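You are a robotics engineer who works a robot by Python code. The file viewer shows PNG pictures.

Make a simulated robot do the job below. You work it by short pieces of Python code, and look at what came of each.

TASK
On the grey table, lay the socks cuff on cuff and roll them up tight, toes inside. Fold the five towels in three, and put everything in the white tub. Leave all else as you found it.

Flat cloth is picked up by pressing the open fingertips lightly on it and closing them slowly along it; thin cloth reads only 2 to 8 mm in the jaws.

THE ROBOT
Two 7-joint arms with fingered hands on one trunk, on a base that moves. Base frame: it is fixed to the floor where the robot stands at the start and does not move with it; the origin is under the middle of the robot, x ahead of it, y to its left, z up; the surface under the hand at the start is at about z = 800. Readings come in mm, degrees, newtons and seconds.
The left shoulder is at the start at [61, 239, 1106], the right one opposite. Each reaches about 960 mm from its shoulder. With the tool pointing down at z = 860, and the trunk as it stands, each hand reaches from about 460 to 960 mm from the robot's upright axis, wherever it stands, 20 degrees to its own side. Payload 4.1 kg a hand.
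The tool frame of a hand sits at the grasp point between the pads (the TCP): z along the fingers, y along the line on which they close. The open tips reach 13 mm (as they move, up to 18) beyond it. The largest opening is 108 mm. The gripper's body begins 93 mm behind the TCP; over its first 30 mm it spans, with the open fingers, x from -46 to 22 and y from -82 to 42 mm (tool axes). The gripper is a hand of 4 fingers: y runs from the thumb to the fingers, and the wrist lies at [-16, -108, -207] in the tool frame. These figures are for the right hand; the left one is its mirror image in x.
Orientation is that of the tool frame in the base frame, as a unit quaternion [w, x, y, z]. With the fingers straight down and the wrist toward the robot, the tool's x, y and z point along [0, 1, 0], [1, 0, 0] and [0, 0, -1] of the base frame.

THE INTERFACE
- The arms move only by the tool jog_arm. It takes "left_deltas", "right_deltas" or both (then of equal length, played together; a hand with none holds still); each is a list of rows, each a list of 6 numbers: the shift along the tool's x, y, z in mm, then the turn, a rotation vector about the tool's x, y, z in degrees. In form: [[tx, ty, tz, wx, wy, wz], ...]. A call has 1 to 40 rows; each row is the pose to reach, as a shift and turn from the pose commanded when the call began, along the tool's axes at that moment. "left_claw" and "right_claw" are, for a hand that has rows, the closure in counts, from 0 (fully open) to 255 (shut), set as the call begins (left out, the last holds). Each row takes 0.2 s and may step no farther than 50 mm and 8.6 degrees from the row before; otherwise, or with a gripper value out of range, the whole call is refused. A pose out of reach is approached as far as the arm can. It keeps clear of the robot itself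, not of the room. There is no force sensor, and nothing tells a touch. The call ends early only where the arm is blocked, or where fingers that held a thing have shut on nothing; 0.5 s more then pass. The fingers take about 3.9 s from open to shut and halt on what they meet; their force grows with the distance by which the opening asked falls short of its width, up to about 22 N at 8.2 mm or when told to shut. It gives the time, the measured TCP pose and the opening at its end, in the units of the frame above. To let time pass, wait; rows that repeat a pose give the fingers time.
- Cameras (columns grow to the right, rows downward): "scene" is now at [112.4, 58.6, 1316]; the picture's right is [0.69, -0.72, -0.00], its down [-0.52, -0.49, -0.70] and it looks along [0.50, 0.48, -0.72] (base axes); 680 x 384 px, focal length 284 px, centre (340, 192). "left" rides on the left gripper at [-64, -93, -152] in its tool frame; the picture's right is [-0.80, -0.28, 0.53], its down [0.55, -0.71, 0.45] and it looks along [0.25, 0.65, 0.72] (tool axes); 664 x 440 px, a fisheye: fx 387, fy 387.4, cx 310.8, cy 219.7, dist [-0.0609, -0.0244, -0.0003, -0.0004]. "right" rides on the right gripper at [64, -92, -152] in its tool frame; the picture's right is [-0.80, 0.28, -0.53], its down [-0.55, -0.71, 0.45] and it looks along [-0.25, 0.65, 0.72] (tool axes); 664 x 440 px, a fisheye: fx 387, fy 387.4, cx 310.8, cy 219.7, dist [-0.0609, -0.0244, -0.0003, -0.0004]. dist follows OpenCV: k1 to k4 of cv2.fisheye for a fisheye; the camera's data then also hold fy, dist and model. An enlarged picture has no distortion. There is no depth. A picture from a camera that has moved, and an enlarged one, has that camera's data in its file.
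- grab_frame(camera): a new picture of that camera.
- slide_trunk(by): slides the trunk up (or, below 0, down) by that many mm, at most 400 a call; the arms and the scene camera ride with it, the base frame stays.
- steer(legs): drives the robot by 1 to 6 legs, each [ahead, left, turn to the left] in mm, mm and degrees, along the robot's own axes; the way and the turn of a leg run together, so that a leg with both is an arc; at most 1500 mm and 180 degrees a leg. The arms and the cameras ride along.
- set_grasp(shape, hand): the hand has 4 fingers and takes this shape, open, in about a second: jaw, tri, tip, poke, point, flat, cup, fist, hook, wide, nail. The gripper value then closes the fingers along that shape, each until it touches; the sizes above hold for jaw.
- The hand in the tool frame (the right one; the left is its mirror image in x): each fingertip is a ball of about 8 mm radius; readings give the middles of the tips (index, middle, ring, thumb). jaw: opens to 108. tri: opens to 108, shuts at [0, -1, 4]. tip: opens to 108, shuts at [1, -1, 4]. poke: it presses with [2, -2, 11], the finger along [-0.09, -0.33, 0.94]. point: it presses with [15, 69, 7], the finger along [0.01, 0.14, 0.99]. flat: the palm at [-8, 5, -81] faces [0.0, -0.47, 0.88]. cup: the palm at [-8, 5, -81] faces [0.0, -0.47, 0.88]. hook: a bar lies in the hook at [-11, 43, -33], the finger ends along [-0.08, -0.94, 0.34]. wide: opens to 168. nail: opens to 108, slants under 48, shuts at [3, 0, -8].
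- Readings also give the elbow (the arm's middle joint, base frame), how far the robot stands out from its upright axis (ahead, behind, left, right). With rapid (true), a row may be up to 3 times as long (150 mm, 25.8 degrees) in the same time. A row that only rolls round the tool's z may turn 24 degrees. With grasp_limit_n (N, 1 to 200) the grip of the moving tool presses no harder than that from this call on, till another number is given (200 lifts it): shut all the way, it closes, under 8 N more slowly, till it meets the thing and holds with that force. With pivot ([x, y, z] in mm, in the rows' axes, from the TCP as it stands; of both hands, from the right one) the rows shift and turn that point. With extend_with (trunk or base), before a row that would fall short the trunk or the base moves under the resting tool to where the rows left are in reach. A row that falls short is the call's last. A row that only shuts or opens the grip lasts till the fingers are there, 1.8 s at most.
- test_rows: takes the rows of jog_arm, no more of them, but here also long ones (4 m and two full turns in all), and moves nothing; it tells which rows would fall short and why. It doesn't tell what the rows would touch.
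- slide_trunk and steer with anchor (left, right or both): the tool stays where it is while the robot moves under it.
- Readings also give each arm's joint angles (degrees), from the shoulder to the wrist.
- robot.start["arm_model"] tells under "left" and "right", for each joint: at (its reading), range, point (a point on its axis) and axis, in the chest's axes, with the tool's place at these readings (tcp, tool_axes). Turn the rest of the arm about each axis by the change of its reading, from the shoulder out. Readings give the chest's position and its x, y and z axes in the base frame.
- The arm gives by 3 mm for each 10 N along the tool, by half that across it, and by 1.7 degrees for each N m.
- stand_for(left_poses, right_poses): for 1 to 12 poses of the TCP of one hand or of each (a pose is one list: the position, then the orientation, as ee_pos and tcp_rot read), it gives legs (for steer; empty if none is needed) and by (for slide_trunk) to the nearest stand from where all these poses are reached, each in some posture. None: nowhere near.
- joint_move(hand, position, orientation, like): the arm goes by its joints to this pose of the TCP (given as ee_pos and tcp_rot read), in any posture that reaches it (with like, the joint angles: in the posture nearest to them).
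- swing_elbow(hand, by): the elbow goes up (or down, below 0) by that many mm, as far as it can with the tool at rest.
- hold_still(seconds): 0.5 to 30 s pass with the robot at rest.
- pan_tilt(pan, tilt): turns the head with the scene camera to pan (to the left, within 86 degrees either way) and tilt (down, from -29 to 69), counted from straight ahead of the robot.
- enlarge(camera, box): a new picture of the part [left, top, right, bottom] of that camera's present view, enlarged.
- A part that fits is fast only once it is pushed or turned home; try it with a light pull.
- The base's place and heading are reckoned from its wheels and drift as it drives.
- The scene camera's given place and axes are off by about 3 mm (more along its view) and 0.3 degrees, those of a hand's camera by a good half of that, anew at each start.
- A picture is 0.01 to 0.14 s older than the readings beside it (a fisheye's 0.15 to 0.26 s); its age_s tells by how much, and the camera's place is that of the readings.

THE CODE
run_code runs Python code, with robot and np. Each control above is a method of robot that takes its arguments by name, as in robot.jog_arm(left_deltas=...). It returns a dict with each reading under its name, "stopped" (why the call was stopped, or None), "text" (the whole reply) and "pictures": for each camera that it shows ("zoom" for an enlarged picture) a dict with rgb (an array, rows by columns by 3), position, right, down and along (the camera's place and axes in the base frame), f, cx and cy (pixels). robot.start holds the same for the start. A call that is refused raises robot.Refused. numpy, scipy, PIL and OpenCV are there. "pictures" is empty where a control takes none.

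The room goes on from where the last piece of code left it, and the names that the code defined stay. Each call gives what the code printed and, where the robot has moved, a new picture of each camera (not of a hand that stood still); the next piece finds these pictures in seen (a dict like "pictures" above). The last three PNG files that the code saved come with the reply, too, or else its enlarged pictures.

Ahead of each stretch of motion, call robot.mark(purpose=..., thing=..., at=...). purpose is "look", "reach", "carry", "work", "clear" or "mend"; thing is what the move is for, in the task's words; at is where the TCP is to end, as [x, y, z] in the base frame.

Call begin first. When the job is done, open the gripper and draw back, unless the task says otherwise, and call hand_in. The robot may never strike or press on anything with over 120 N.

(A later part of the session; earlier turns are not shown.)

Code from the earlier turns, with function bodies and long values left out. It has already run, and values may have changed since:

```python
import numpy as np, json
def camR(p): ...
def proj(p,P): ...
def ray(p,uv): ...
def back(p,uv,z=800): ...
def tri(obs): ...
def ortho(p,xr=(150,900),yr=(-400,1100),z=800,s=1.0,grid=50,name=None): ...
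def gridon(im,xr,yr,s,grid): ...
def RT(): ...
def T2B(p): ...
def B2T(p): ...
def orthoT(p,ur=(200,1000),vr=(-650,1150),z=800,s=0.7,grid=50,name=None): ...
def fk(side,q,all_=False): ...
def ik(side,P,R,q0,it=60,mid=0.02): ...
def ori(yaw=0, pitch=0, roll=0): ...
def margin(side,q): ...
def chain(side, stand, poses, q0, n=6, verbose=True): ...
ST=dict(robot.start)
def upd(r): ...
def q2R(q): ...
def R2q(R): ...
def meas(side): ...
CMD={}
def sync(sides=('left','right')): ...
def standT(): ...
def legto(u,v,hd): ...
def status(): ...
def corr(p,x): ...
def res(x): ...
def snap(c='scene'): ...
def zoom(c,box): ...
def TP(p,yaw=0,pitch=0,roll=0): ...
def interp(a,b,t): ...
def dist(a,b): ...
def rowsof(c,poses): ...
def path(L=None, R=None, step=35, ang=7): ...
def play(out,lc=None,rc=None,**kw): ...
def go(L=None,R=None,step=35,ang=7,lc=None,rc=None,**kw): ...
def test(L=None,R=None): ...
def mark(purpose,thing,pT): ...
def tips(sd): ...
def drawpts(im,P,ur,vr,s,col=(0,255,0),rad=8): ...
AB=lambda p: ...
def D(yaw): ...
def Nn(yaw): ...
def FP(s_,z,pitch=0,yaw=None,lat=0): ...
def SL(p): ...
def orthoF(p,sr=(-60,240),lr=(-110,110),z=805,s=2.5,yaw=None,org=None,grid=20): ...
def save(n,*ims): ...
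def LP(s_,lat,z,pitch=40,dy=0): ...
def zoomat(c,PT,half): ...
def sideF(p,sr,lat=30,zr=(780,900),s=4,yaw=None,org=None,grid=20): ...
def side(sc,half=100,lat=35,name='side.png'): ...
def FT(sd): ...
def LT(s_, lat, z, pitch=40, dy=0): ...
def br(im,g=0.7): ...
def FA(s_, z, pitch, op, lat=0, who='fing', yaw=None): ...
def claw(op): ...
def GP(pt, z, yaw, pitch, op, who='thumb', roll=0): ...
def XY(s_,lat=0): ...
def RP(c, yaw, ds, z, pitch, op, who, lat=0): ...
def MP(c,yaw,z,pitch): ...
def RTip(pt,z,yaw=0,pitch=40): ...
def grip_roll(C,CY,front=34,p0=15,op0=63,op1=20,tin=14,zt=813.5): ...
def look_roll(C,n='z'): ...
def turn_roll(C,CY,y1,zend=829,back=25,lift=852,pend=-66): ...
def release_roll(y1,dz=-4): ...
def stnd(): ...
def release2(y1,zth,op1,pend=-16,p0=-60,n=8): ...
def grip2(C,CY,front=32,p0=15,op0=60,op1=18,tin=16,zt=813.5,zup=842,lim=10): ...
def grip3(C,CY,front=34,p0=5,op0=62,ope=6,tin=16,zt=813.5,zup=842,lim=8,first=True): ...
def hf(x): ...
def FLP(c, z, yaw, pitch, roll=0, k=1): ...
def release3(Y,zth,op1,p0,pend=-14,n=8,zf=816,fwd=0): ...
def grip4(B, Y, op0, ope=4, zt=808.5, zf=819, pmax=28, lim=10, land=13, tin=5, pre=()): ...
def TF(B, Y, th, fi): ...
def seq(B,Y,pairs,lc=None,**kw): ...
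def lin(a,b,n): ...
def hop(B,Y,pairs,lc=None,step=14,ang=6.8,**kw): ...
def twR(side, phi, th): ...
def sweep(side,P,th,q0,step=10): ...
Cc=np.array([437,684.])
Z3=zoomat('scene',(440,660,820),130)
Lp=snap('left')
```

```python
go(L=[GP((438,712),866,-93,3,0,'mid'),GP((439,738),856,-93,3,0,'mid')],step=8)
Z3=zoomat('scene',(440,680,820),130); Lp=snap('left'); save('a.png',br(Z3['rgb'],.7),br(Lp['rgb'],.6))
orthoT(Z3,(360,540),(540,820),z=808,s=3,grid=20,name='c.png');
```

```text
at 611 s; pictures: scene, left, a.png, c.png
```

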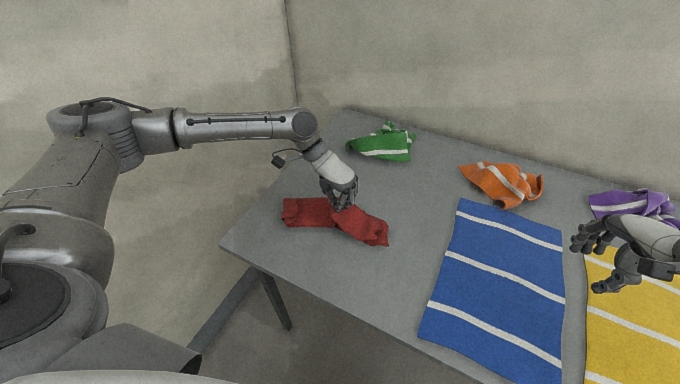

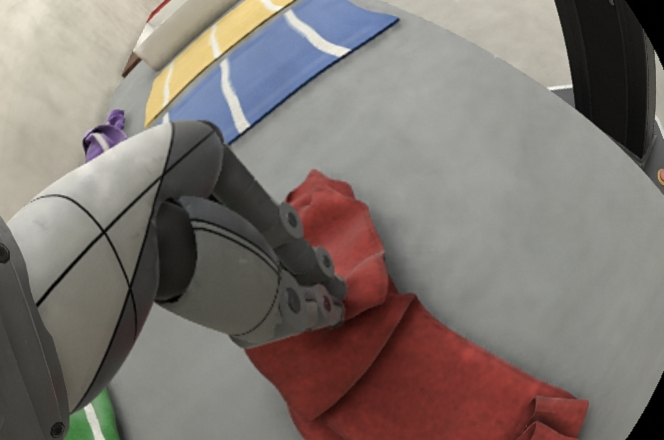

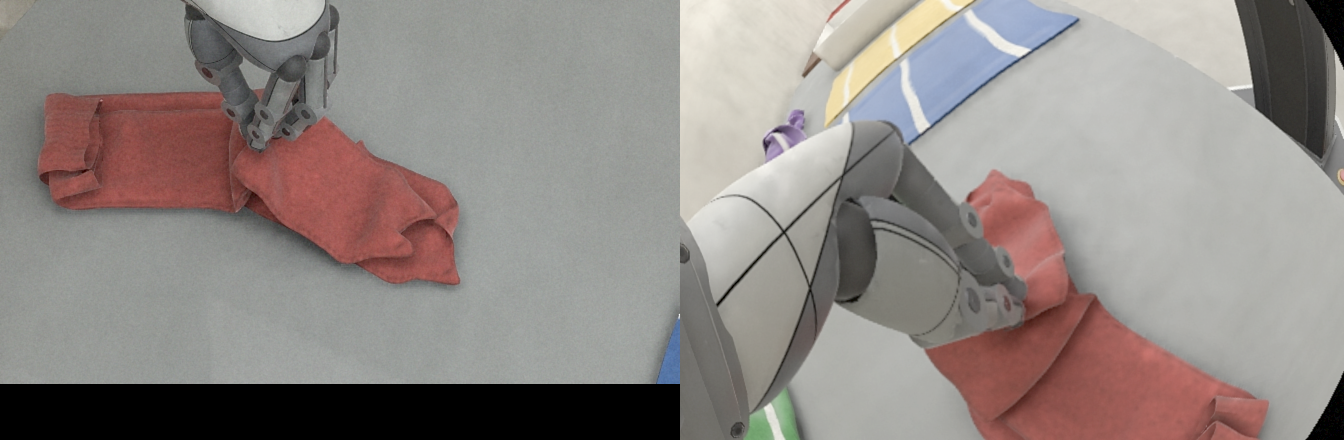

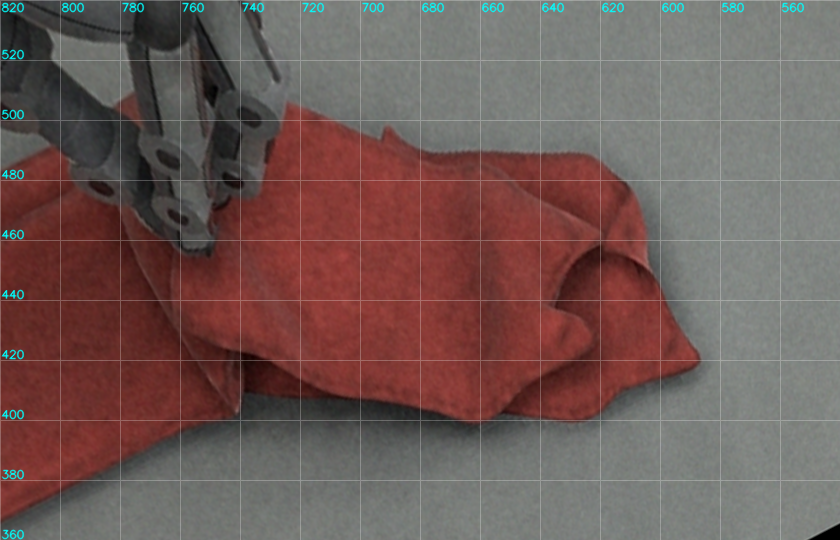

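```python
go(L=[GP((439,733),828,-93,3,0,'mid')],step=8)
play({'left':[GP((439,733),828+1.0*i,-93,3,0,'mid') for i in range(1,5)]},lc=claw(38))
mark('reach','sock toes',(438,651,811))
go(L=[GP((439,730),858,-91,3,0,'mid'),GP((438,655),850,-82,3,0,'mid')],step=[12,22])
Z3=zoomat('scene',(440,680,820),130); Lp=snap('left'); save('a.png',br(Z3['rgb'],.7),br(Lp['rgb'],.6))
orthoT(Z3,(360,540),(540,820),z=808,s=3,grid=20,name='c.png');orthoT(Lp,(360,540),(540,820),z=810,s=3,grid=20,name='b.png'); print(ST['left_opening'])
```

```text
36.8
at 617 s; pictures: scene, left, a.png, c.png, b.png
```

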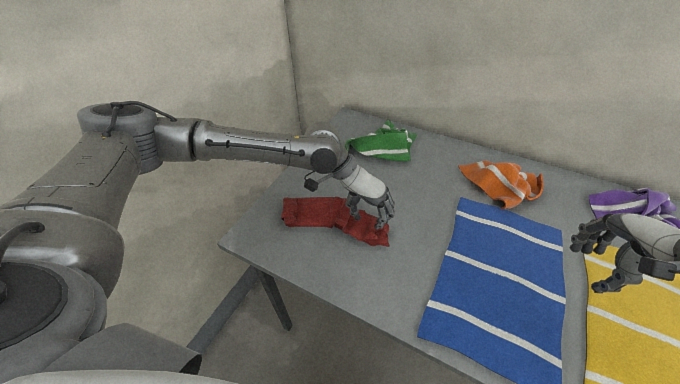

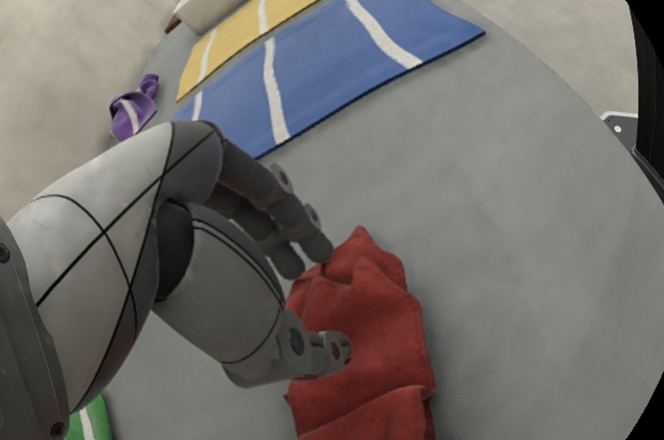

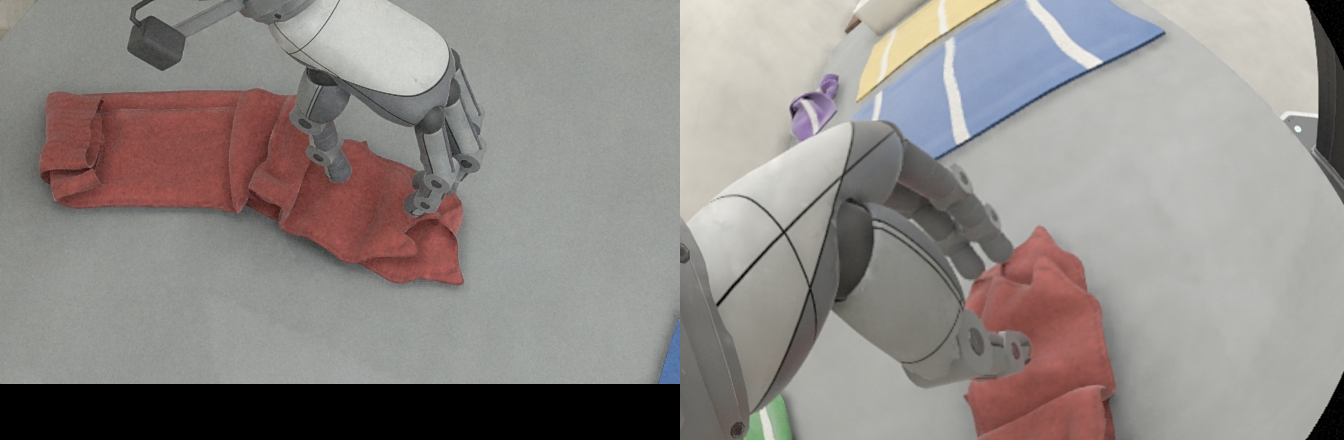

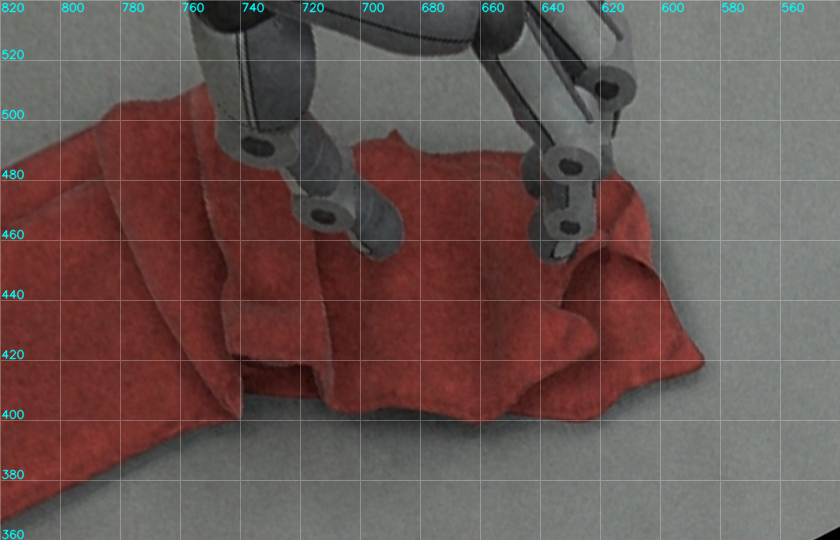

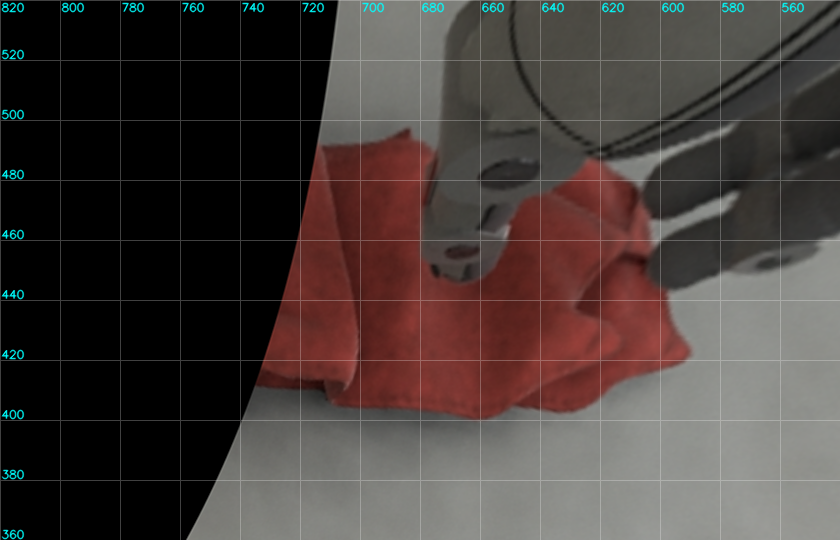

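```python
Cc=np.array([441,652.])
go(L=[GP(Cc,824,-82,3,0,'mid'),GP(Cc,811,-82,3,0,'mid')],step=[14,7],lc=claw(39))
play({'left':[CMD['left']]*9},lc=255,grasp_limit_n=20)
print(ST['left_opening'],tips('left'))
mark('work','socks: fold the toes in and turn the pair over',(470,500,1165))
go(L=[GP(Cc+np.array([0,6]),850,-82,2,0,'mid'),GP(Cc+np.array([0,10]),900,-82,0,0,'mid')],step=14)
Z3=zoomat('scene',(440,680,850),120); Lp=snap('left'); save('a.png',br(Z3['rgb'],.7),br(Lp['rgb'],.6))
```

```text
0.0 [[428.6 646.7 812.3]
 [450.1 648.2 811. ]
 [468.  654.1 817.2]
 [437.3 661.6 812. ]]
at 625 s; pictures: scene, left, a.png
```

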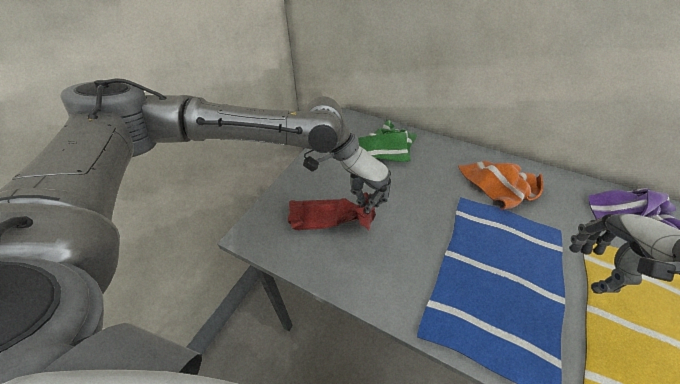

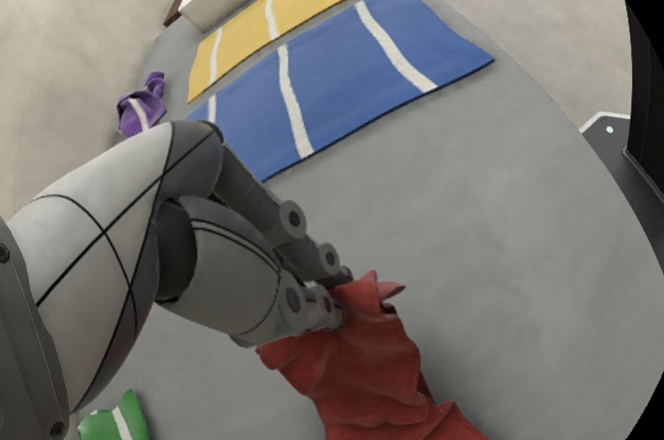

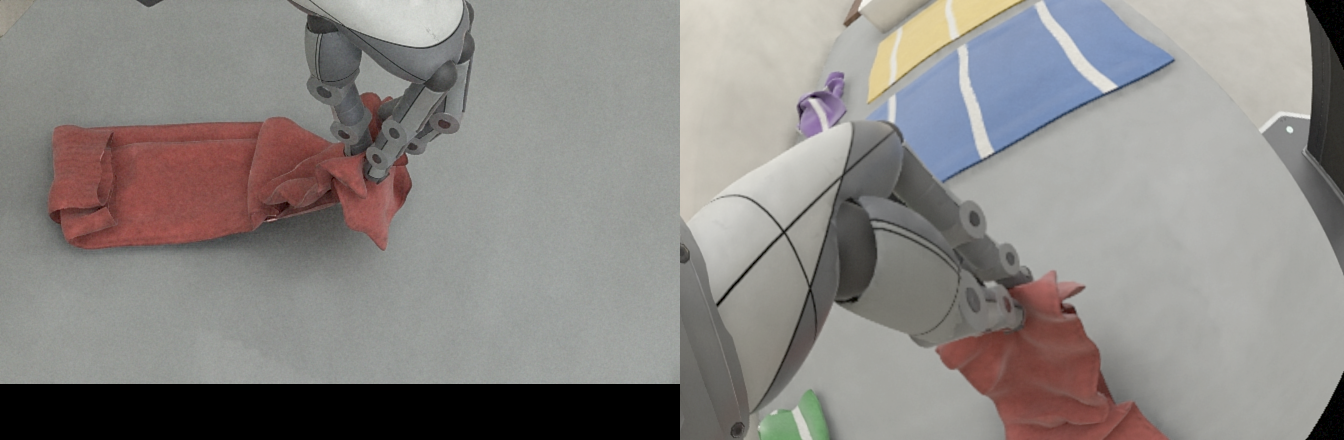

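```python
W=[GP((448,660),1020,-82,0,0,'mid'),GP((460,620),1150,-82,0,0,'mid'),GP((470,530),1180,-82,0,0,'mid'),GP((470,515),1180,-82,0,0,'mid')]
r=test(L=W)
if 'every row' in r['text']:
    go(L=W,step=[22,22,15,5],ang=6); upd(robot.hold_still(seconds=2.0))
Z3=zoomat('scene',(460,515,970),210); Lp=snap('left'); Rp=snap('right'); save('a.png',br(Z3['rgb'],.8),br(Lp['rgb'])); save('b.png',br(Rp['rgb']))
```

```text
every row is in reach
left fingertips at the last pose, as now bent (base frame): [[299.0, 616.0, 1181.0], [321.0, 624.0, 1181.0], [335.0, 634.0, 1185.0], [304.0, 633.0, 1181.0]]
at 632 s; pictures: scene, left, a.png, b.png
```

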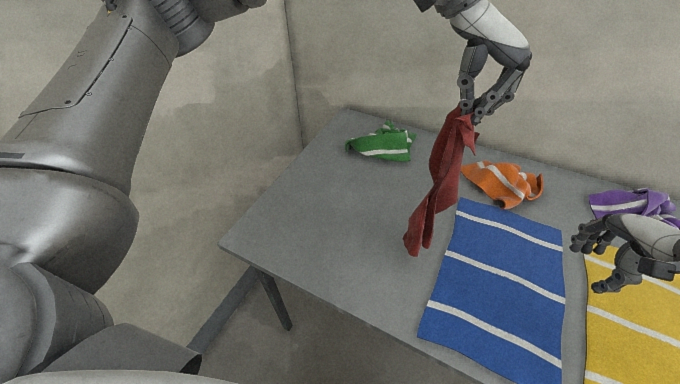

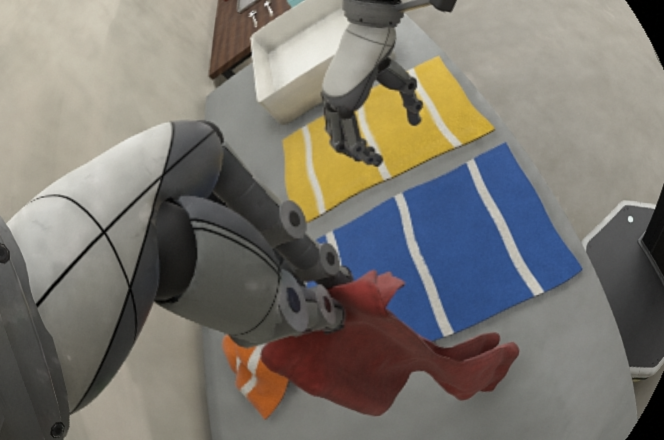

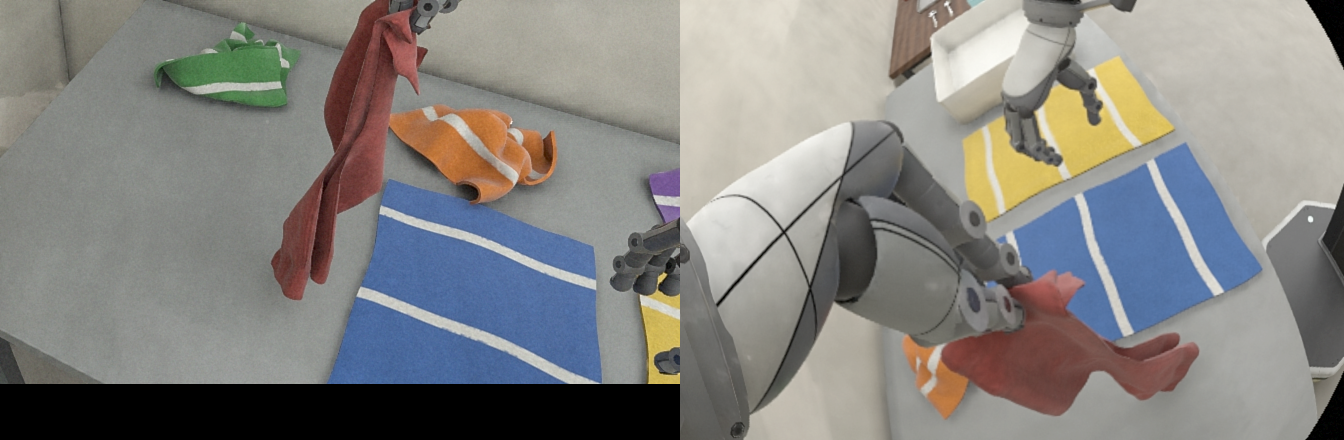

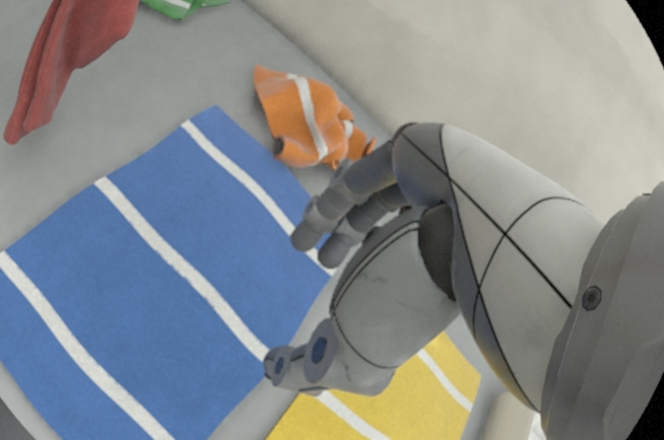

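```python
Z1=zoomat('scene',(430,525,885),70); Z2=zoom('left',[420,310,530,420]); Z4=zoom('right',[0,50,110,160])
save('a.png',br(Z1['rgb'],.7)); save('b.png',br(Z2['rgb'],.7),br(Z4['rgb'],.7))
```

```text
at 632 s; pictures: a.png, b.png
```

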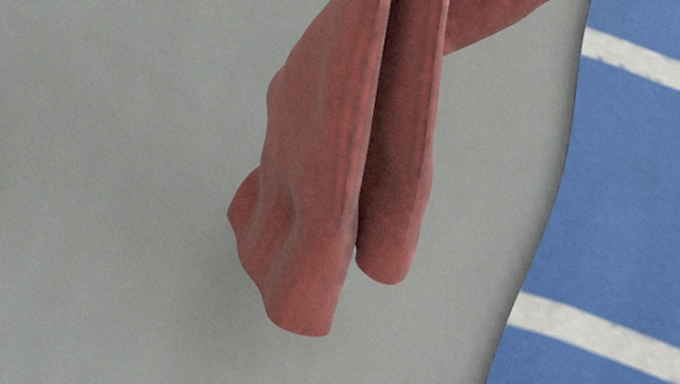

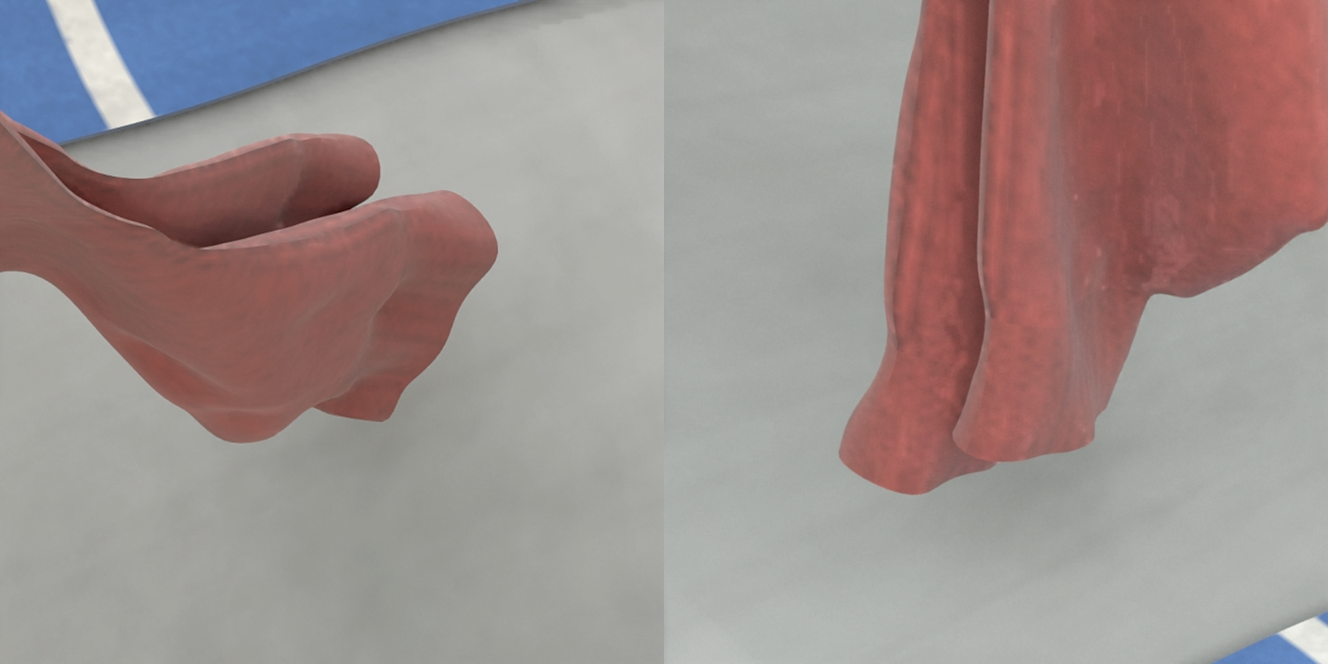

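```python
for n_,obs in (('A near',[(Z1,(305,335)),(Z2,(487,225)),(Z4,(200,478))]),('A far',[(Z1,(228,215)),(Z2,(385,420))]),('B near',[(Z1,(385,284)),(Z2,(378,165)),(Z4,(310,455))]),('heel',[(Z3,(378,190)),(Rp,(130,25))])):
    X,e=tri(obs); print(n_,B2T(X),np.round(e,1))
```

```text
A near [385.6 521.9 862.7] [1.8 2.1 0.3]
A far [432.1 560.  844.7] [0.3 0.3]
B near [403.4 503.9 883.2] [1.6 2.1 0.7]
heel [485.6 482.  973.5] [4.7 4.7]
at 632 s; pictures: none, as the robot has not moved
```

```python
W=[GP((441,455),1152,-127,0,0,'mid')]
r=test(L=W)
if 'every row' in r['text']:
    go(L=W,step=10,ang=3.5); upd(robot.hold_still(seconds=1.5))
Z3=zoomat('scene',(430,500,900),140); Lp=snap('left'); Rp=snap('right'); save('a.png',br(Z3['rgb'],.8),br(Lp['rgb'])); save('b.png',br(Rp['rgb']))
```

```text
every row is in reach
left fingertips at the last pose, as now bent (base frame): [[286.0, 560.0, 1153.0], [306.0, 550.0, 1153.0], [324.0, 547.0, 1157.0], [300.0, 568.0, 1153.0]]
at 637 s; pictures: scene, left, a.png, b.png
```

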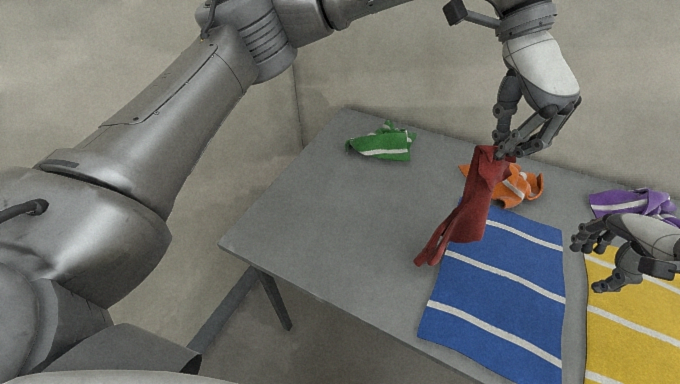

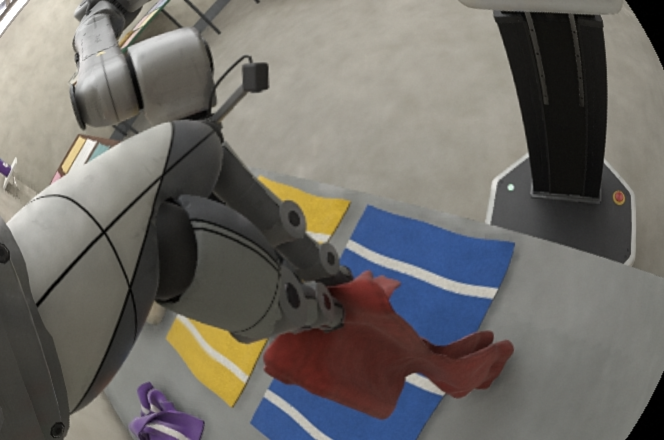

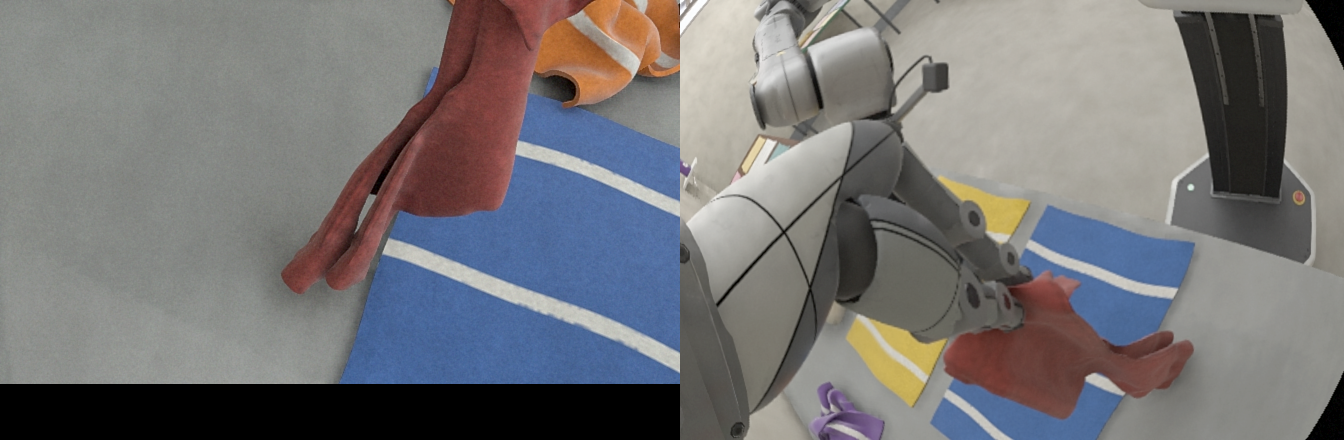

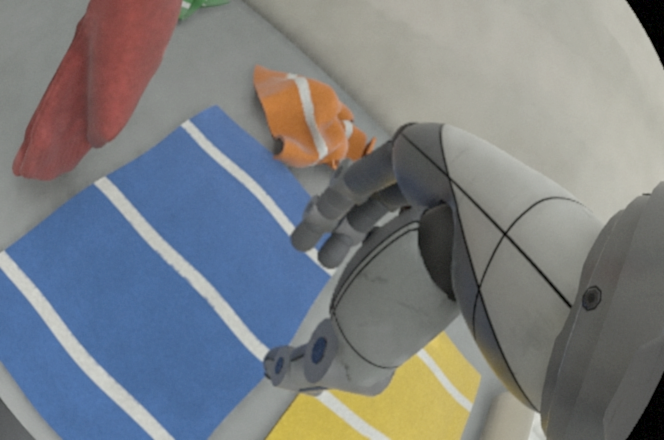

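```python
W=[GP((443,515),1134,-126,0,0,'mid'),GP((448,590),1112,-122,0,0,'mid'),GP((458,660),1080,-114,-4,0,'mid')]
r=test(L=W)
if 'every row' in r['text']: go(L=W,step=14,ang=4)
Z3=zoomat('scene',(430,600,850),110); Lp=snap('left'); Rp=snap('right'); save('a.png',br(Z3['rgb'],.8),br(Lp['rgb'])); print(B2T(back(Z3,(340,192),803)))
```

```text
every row is in reach
left fingertips at the last pose, as now bent (base frame): [[245.0, 759.0, 1080.0], [268.0, 755.0, 1080.0], [285.0, 755.0, 1085.0], [258.0, 769.0, 1081.0]]
[464.2 608.5 803. ]
at 642 s; pictures: scene, left, a.png
```

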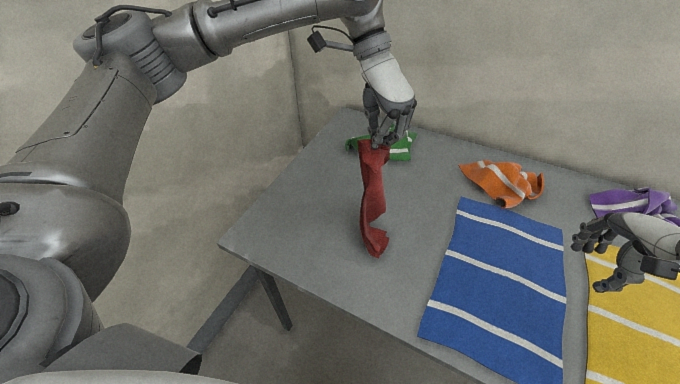

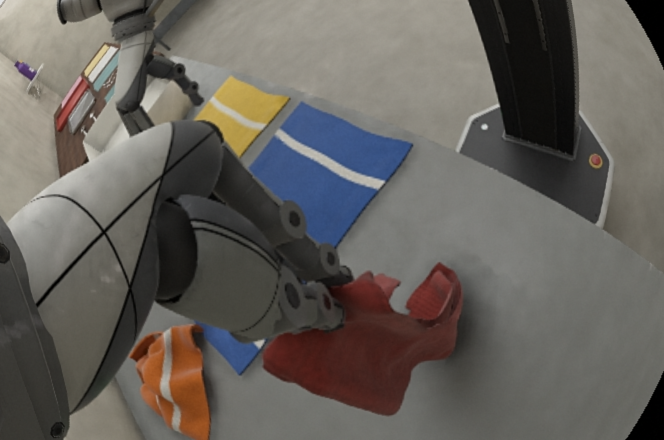

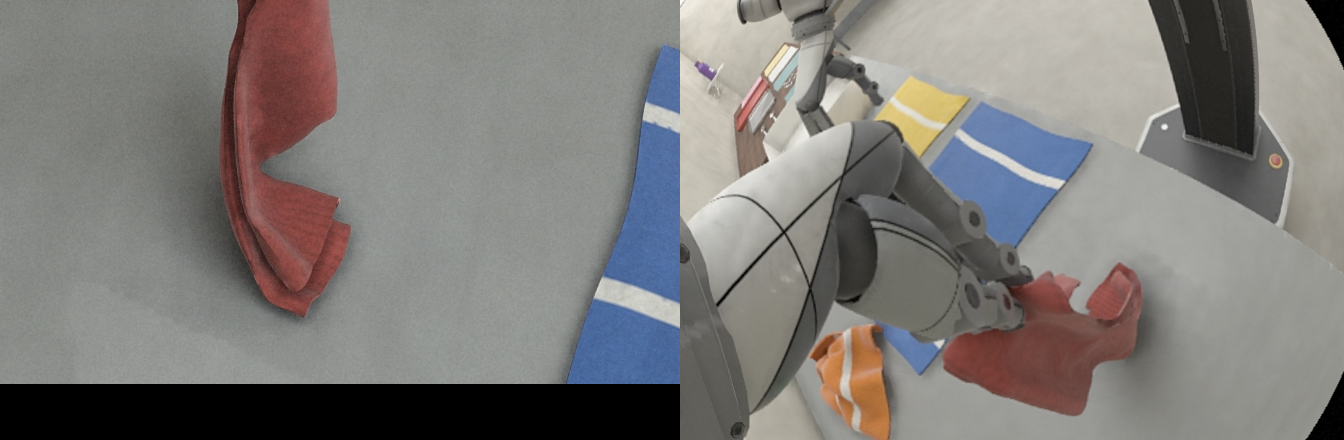

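```python
mark('work','socks: lay the legs under the toe fold',(468,846,838))
W=[GP((486,715),1020,-110,-18,0,'mid'),GP((497,778),958,-103,-34,0,'mid'),GP((483,834),905,-95,-50,0,'mid'),GP((472,866),872,-91,-60,0,'mid')]
r=test(L=W+[GP((468,846),838,-91,-62,0,'mid')])
if 'every row' in r['text']: go(L=W,step=16,ang=5)
status()
Z3=zoomat('scene',(450,750,820),180); Lp=snap('left'); save('a.png',br(Z3['rgb'],.8),br(Lp['rgb']))
orthoT(Z3,(340,580),(540,940),z=808,s=2.4,grid=20,name='c.png');
```

```text
every row is in reach
left fingertips at the last pose, as now bent (base frame): [[205.0, 938.0, 837.0], [227.0, 943.0, 835.0], [244.0, 946.0, 840.0], [214.0, 946.0, 847.0]]
t 646.5 stand [-92.9 476.1   9.4] chest z 1229.0 out [660.0, 290.0, 500.0, 680.0]
left [471.1 862.7 875.4] yaw -91 pitch -60 open 0.0 cmd-err [-0.8  0.1  1.4] q [ 71.  48. -89. 103.  67. -89. -26.] elb [ 252.  967. 1188.]
right [ 418.6  257.8 1000.4] yaw 15 pitch 0 open 53.9 cmd-err [-1.4 -2.2  0.4] q [  59.   94.  -62.  135. -120.   57. -118.] elb [ 198.  -84. 1306.]
at 647 s; pictures: scene, left, a.png, c.png
```

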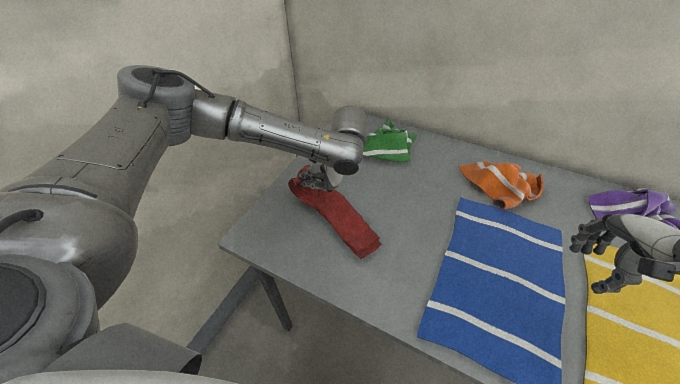

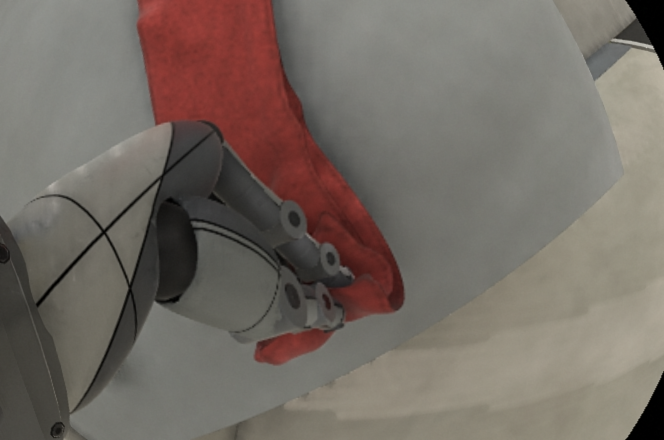

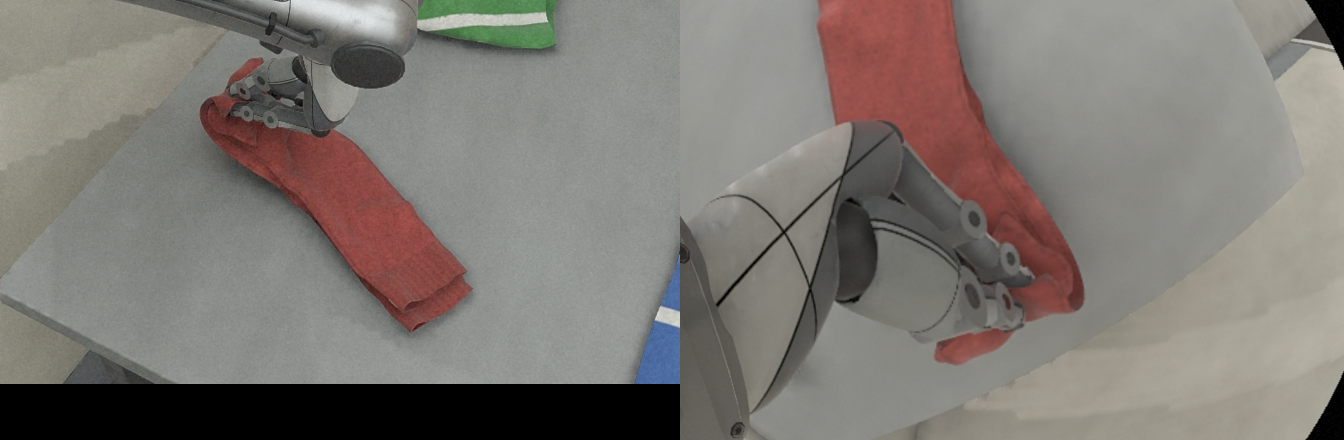

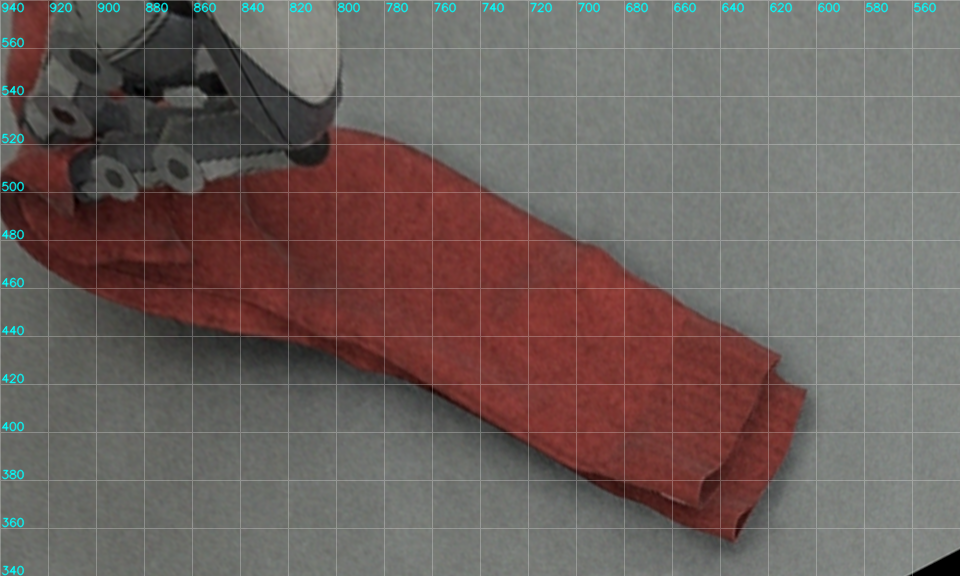

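```python
Z1=zoomat('scene',(455,865,848),65); Z2=zoom('left',[285,185,425,325])
save('a.png',br(Z1['rgb'],.6)); save('b.png',br(Z2['rgb'],.6)); print(tips('left'))
```

```text
[[458.9 866.3 870. ]
 [482.5 865.1 869.4]
 [498.8 862.  873.9]
 [470.4 871.5 880.8]]
at 647 s; pictures: a.png, b.png
```

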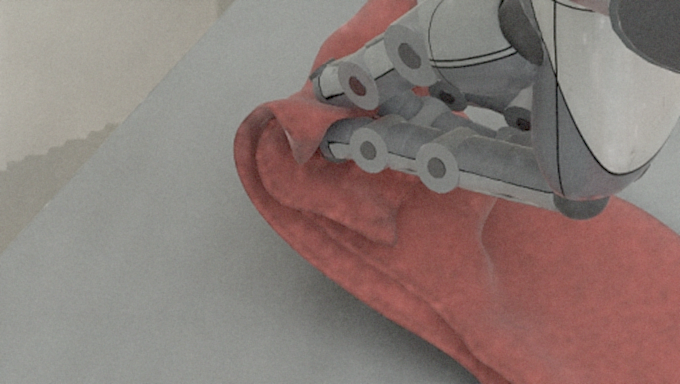

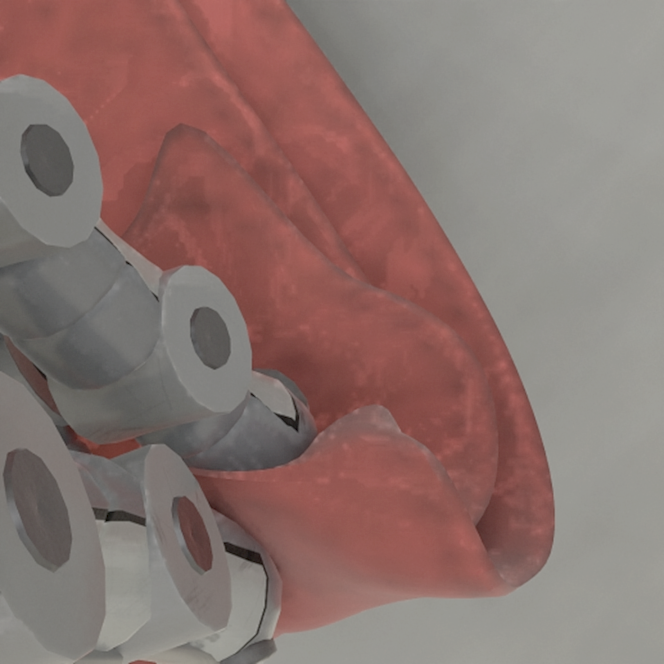

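```python
go(L=[GP((471,858),852,-91,-62,0,'mid'),GP((470,852),840,-91,-62,0,'mid')],step=7,ang=5)
Z1=zoomat('scene',(455,855,828),70); Lp=snap('left'); Z2=zoom('left',[250,190,450,390])
save('a.png',br(Z1['rgb'],.6)); save('b.png',br(Z2['rgb'],.6)); print(tips('left'))
orthoT(Lp,(380,580),(740,940),z=815,s=3,grid=20,name='c.png');
```

```text
[[456.6 851.5 838.1]
 [480.2 850.4 837.3]
 [496.5 847.2 841.8]
 [468.1 856.4 849. ]]
at 649 s; pictures: scene, left, a.png, b.png, c.png
```

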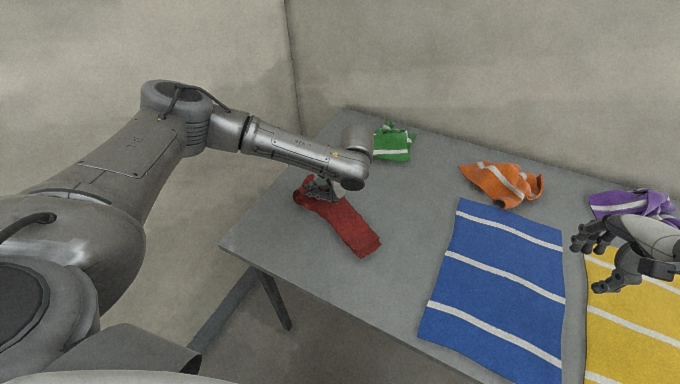

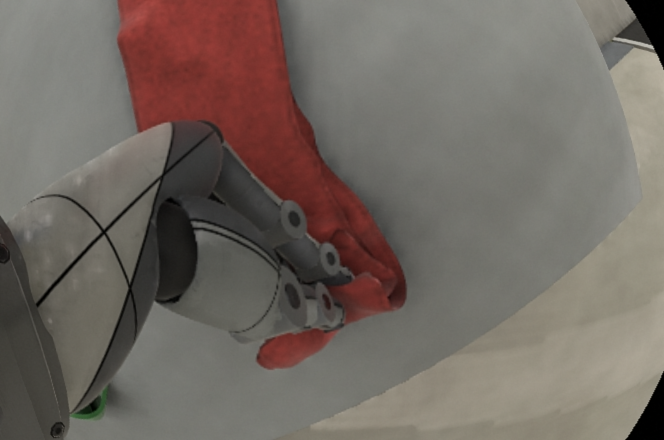

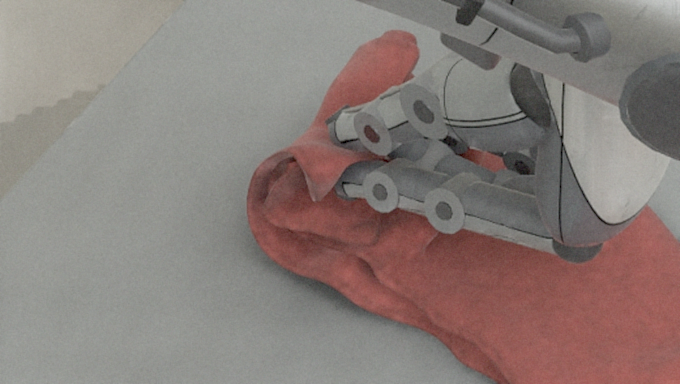

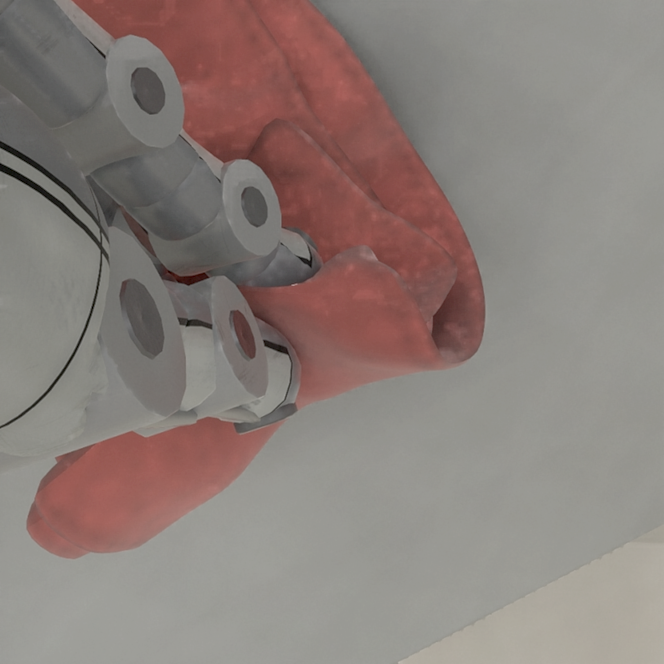

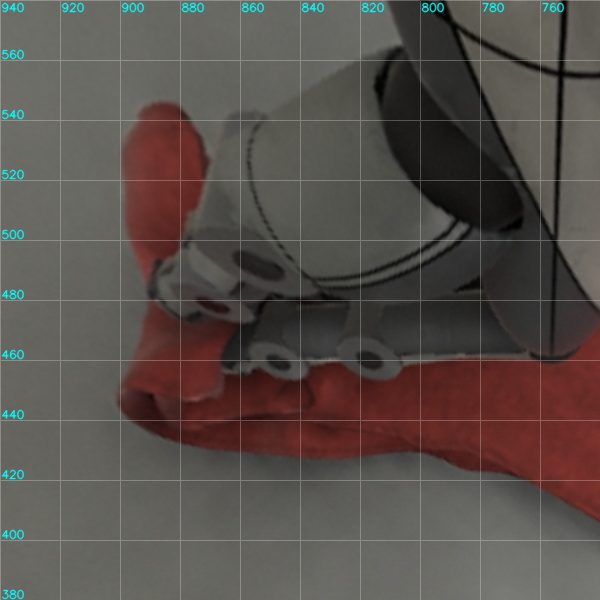

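```python
mark('work','socks: set the first turn down on the legs',(470,837,830))
go(L=[GP((470,837),831,-91,-62,0,'mid')],step=8)
print(tips('left'))
release3(-91,827,40,-62,pend=-6,n=9,zf=821)
Z1=zoomat('scene',(455,840,820),70); Lp=snap('left'); Z2=zoom('left',[250,200,450,400])
save('a.png',br(Z1['rgb'],.7)); save('b.png',br(Z2['rgb'],.7))
Z3=zoomat('scene',(450,750,820),180); orthoT(Z3,(340,580),(540,940),z=808,s=2.4,grid=20,name='c.png');
```

```text
[[457.6 836.5 829.1]
 [481.1 835.3 828.3]
 [497.5 832.1 832.7]
 [469.1 841.3 840. ]]
open 39.6 [[459.3 786.8 822.3]
 [477.5 788.5 821.4]
 [493.9 785.2 825. ]
 [469.9 841.8 828.5]]
at 652 s; pictures: scene, left, a.png, b.png, c.png
```

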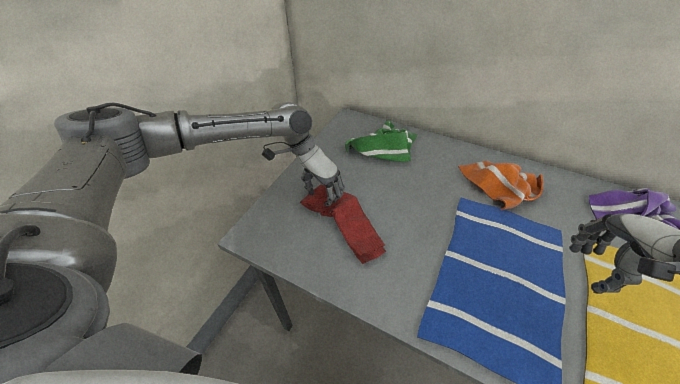

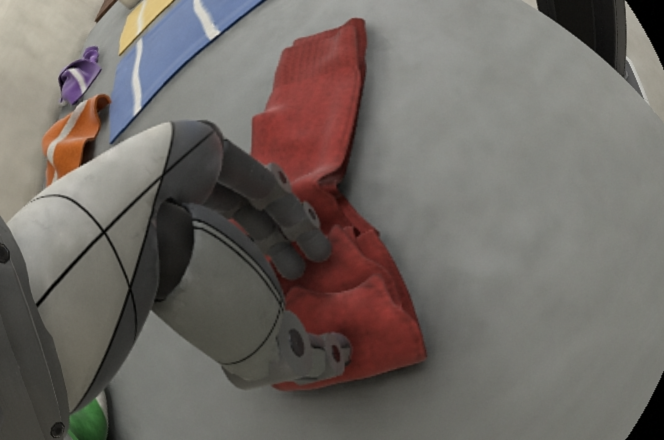

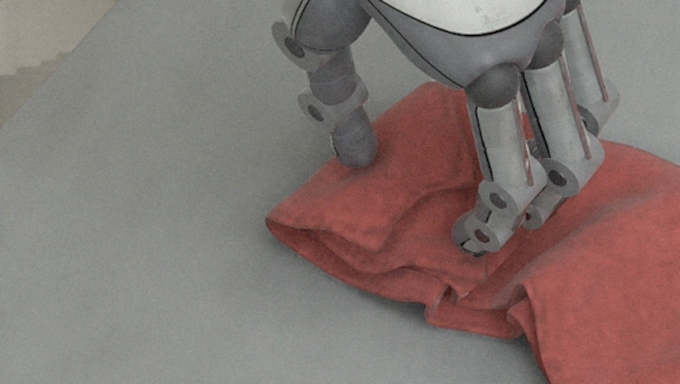

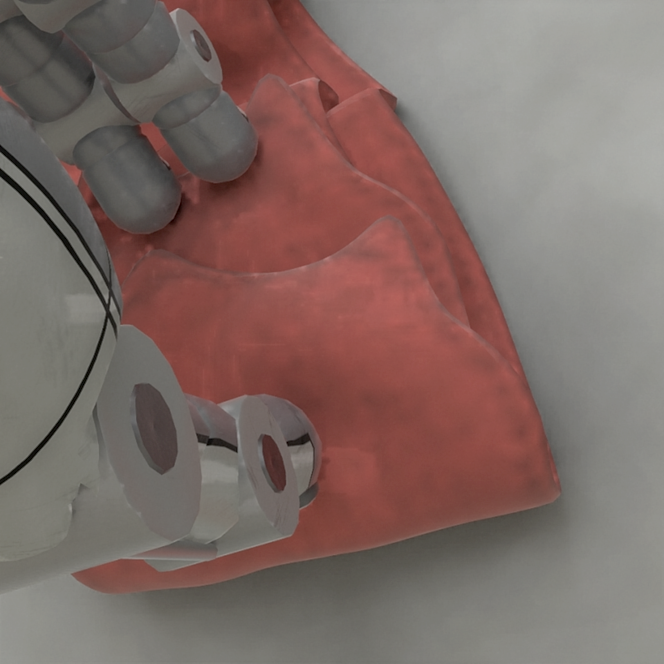

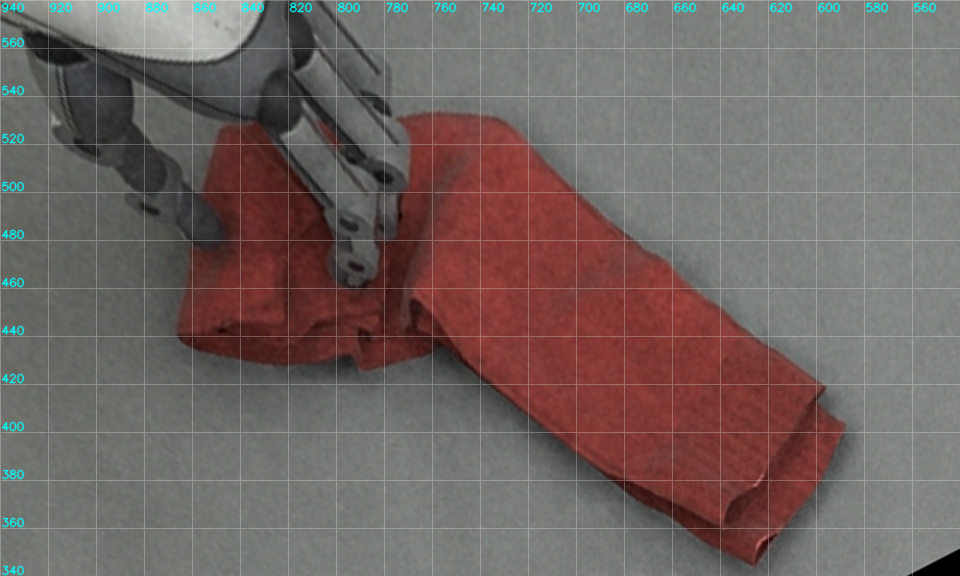

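```python
mark('work','socks: press the toe fold',(470,815,820))
go(L=[GP((470,844),816,-91,10,40,'thumb')],step=5,ang=6)
print(tips('left'))
mark('reach','sock cuffs',(404,642,850))
W=[GP((470,840),850,-93,10,40,'thumb'),GP((440,730),872,-110,5,34,'mid'),GP((405,645),852,-126,3,32,'mid')]
r=test(L=W)
if 'every row' in r['text']: go(L=W,step=[10,30,30],ang=7,lc=claw(33))
Z3=zoomat('scene',(450,750,820),180); Z1=zoomat('scene',(465,820,815),75); Lp=snap('left')
orthoT(Z3,(340,580),(540,940),z=808,s=2.4,grid=20,name='c.png')
save('a.png',br(Z1['rgb'],.7)); orthoT(Lp,(320,500),(550,740),z=808,s=4,grid=20,name='b.png');
```

```text
[[460.7 788.3 827.2]
 [478.9 789.6 825.8]
 [495.2 787.5 830.1]
 [471.2 842.9 817.9]]
every row is in reach
left fingertips at the last pose, as now bent (base frame): [[194.0, 707.0, 855.0], [210.0, 702.0, 854.0], [227.0, 695.0, 858.0], [222.0, 756.0, 853.0]]
STOPPED: stopped in row 5 (left hand): the held thing left the tool; the commanded pose is now the measured one
t: 654.8
left_ee_pos: [225.4, 898.3, 862.3]
left_tcp_rot: [0.081, 0.992, 0.095, 0.007]
left_opening: 32.4
left_shape: jaw
left_fingertips: [[-8.5, 23.6, 4.0], [8.4, 23.0, 3.8], [26.9, 23.9, 0.8], [1.4, -23.1, 2.7]]
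left_joint angles: [52.7, 56.6, -56.6, 87.5, 120.1, -69.4, -77.1]
left_elbow: [-121.0, 1035.0, 1135.0]
right_ee_pos: [331.1, 363.1, 1000.5]
right_tcp_rot: [-0.001, 0.491, 0.871, 0.003]
right_opening: 53.9
right_shape: jaw
right_fingertips: [[7.9, 35.0, 4.0], [-10.1, 34.7, 3.1], [-26.5, 35.5, -0.1], [-2.3, -34.2, 3.1]]
right_joint angles: [59.3, 94.5, -62.1, 134.9, -119.4, 57.0, -117
at 655 s; pictures: scene, left, c.png, a.png, b.png
```

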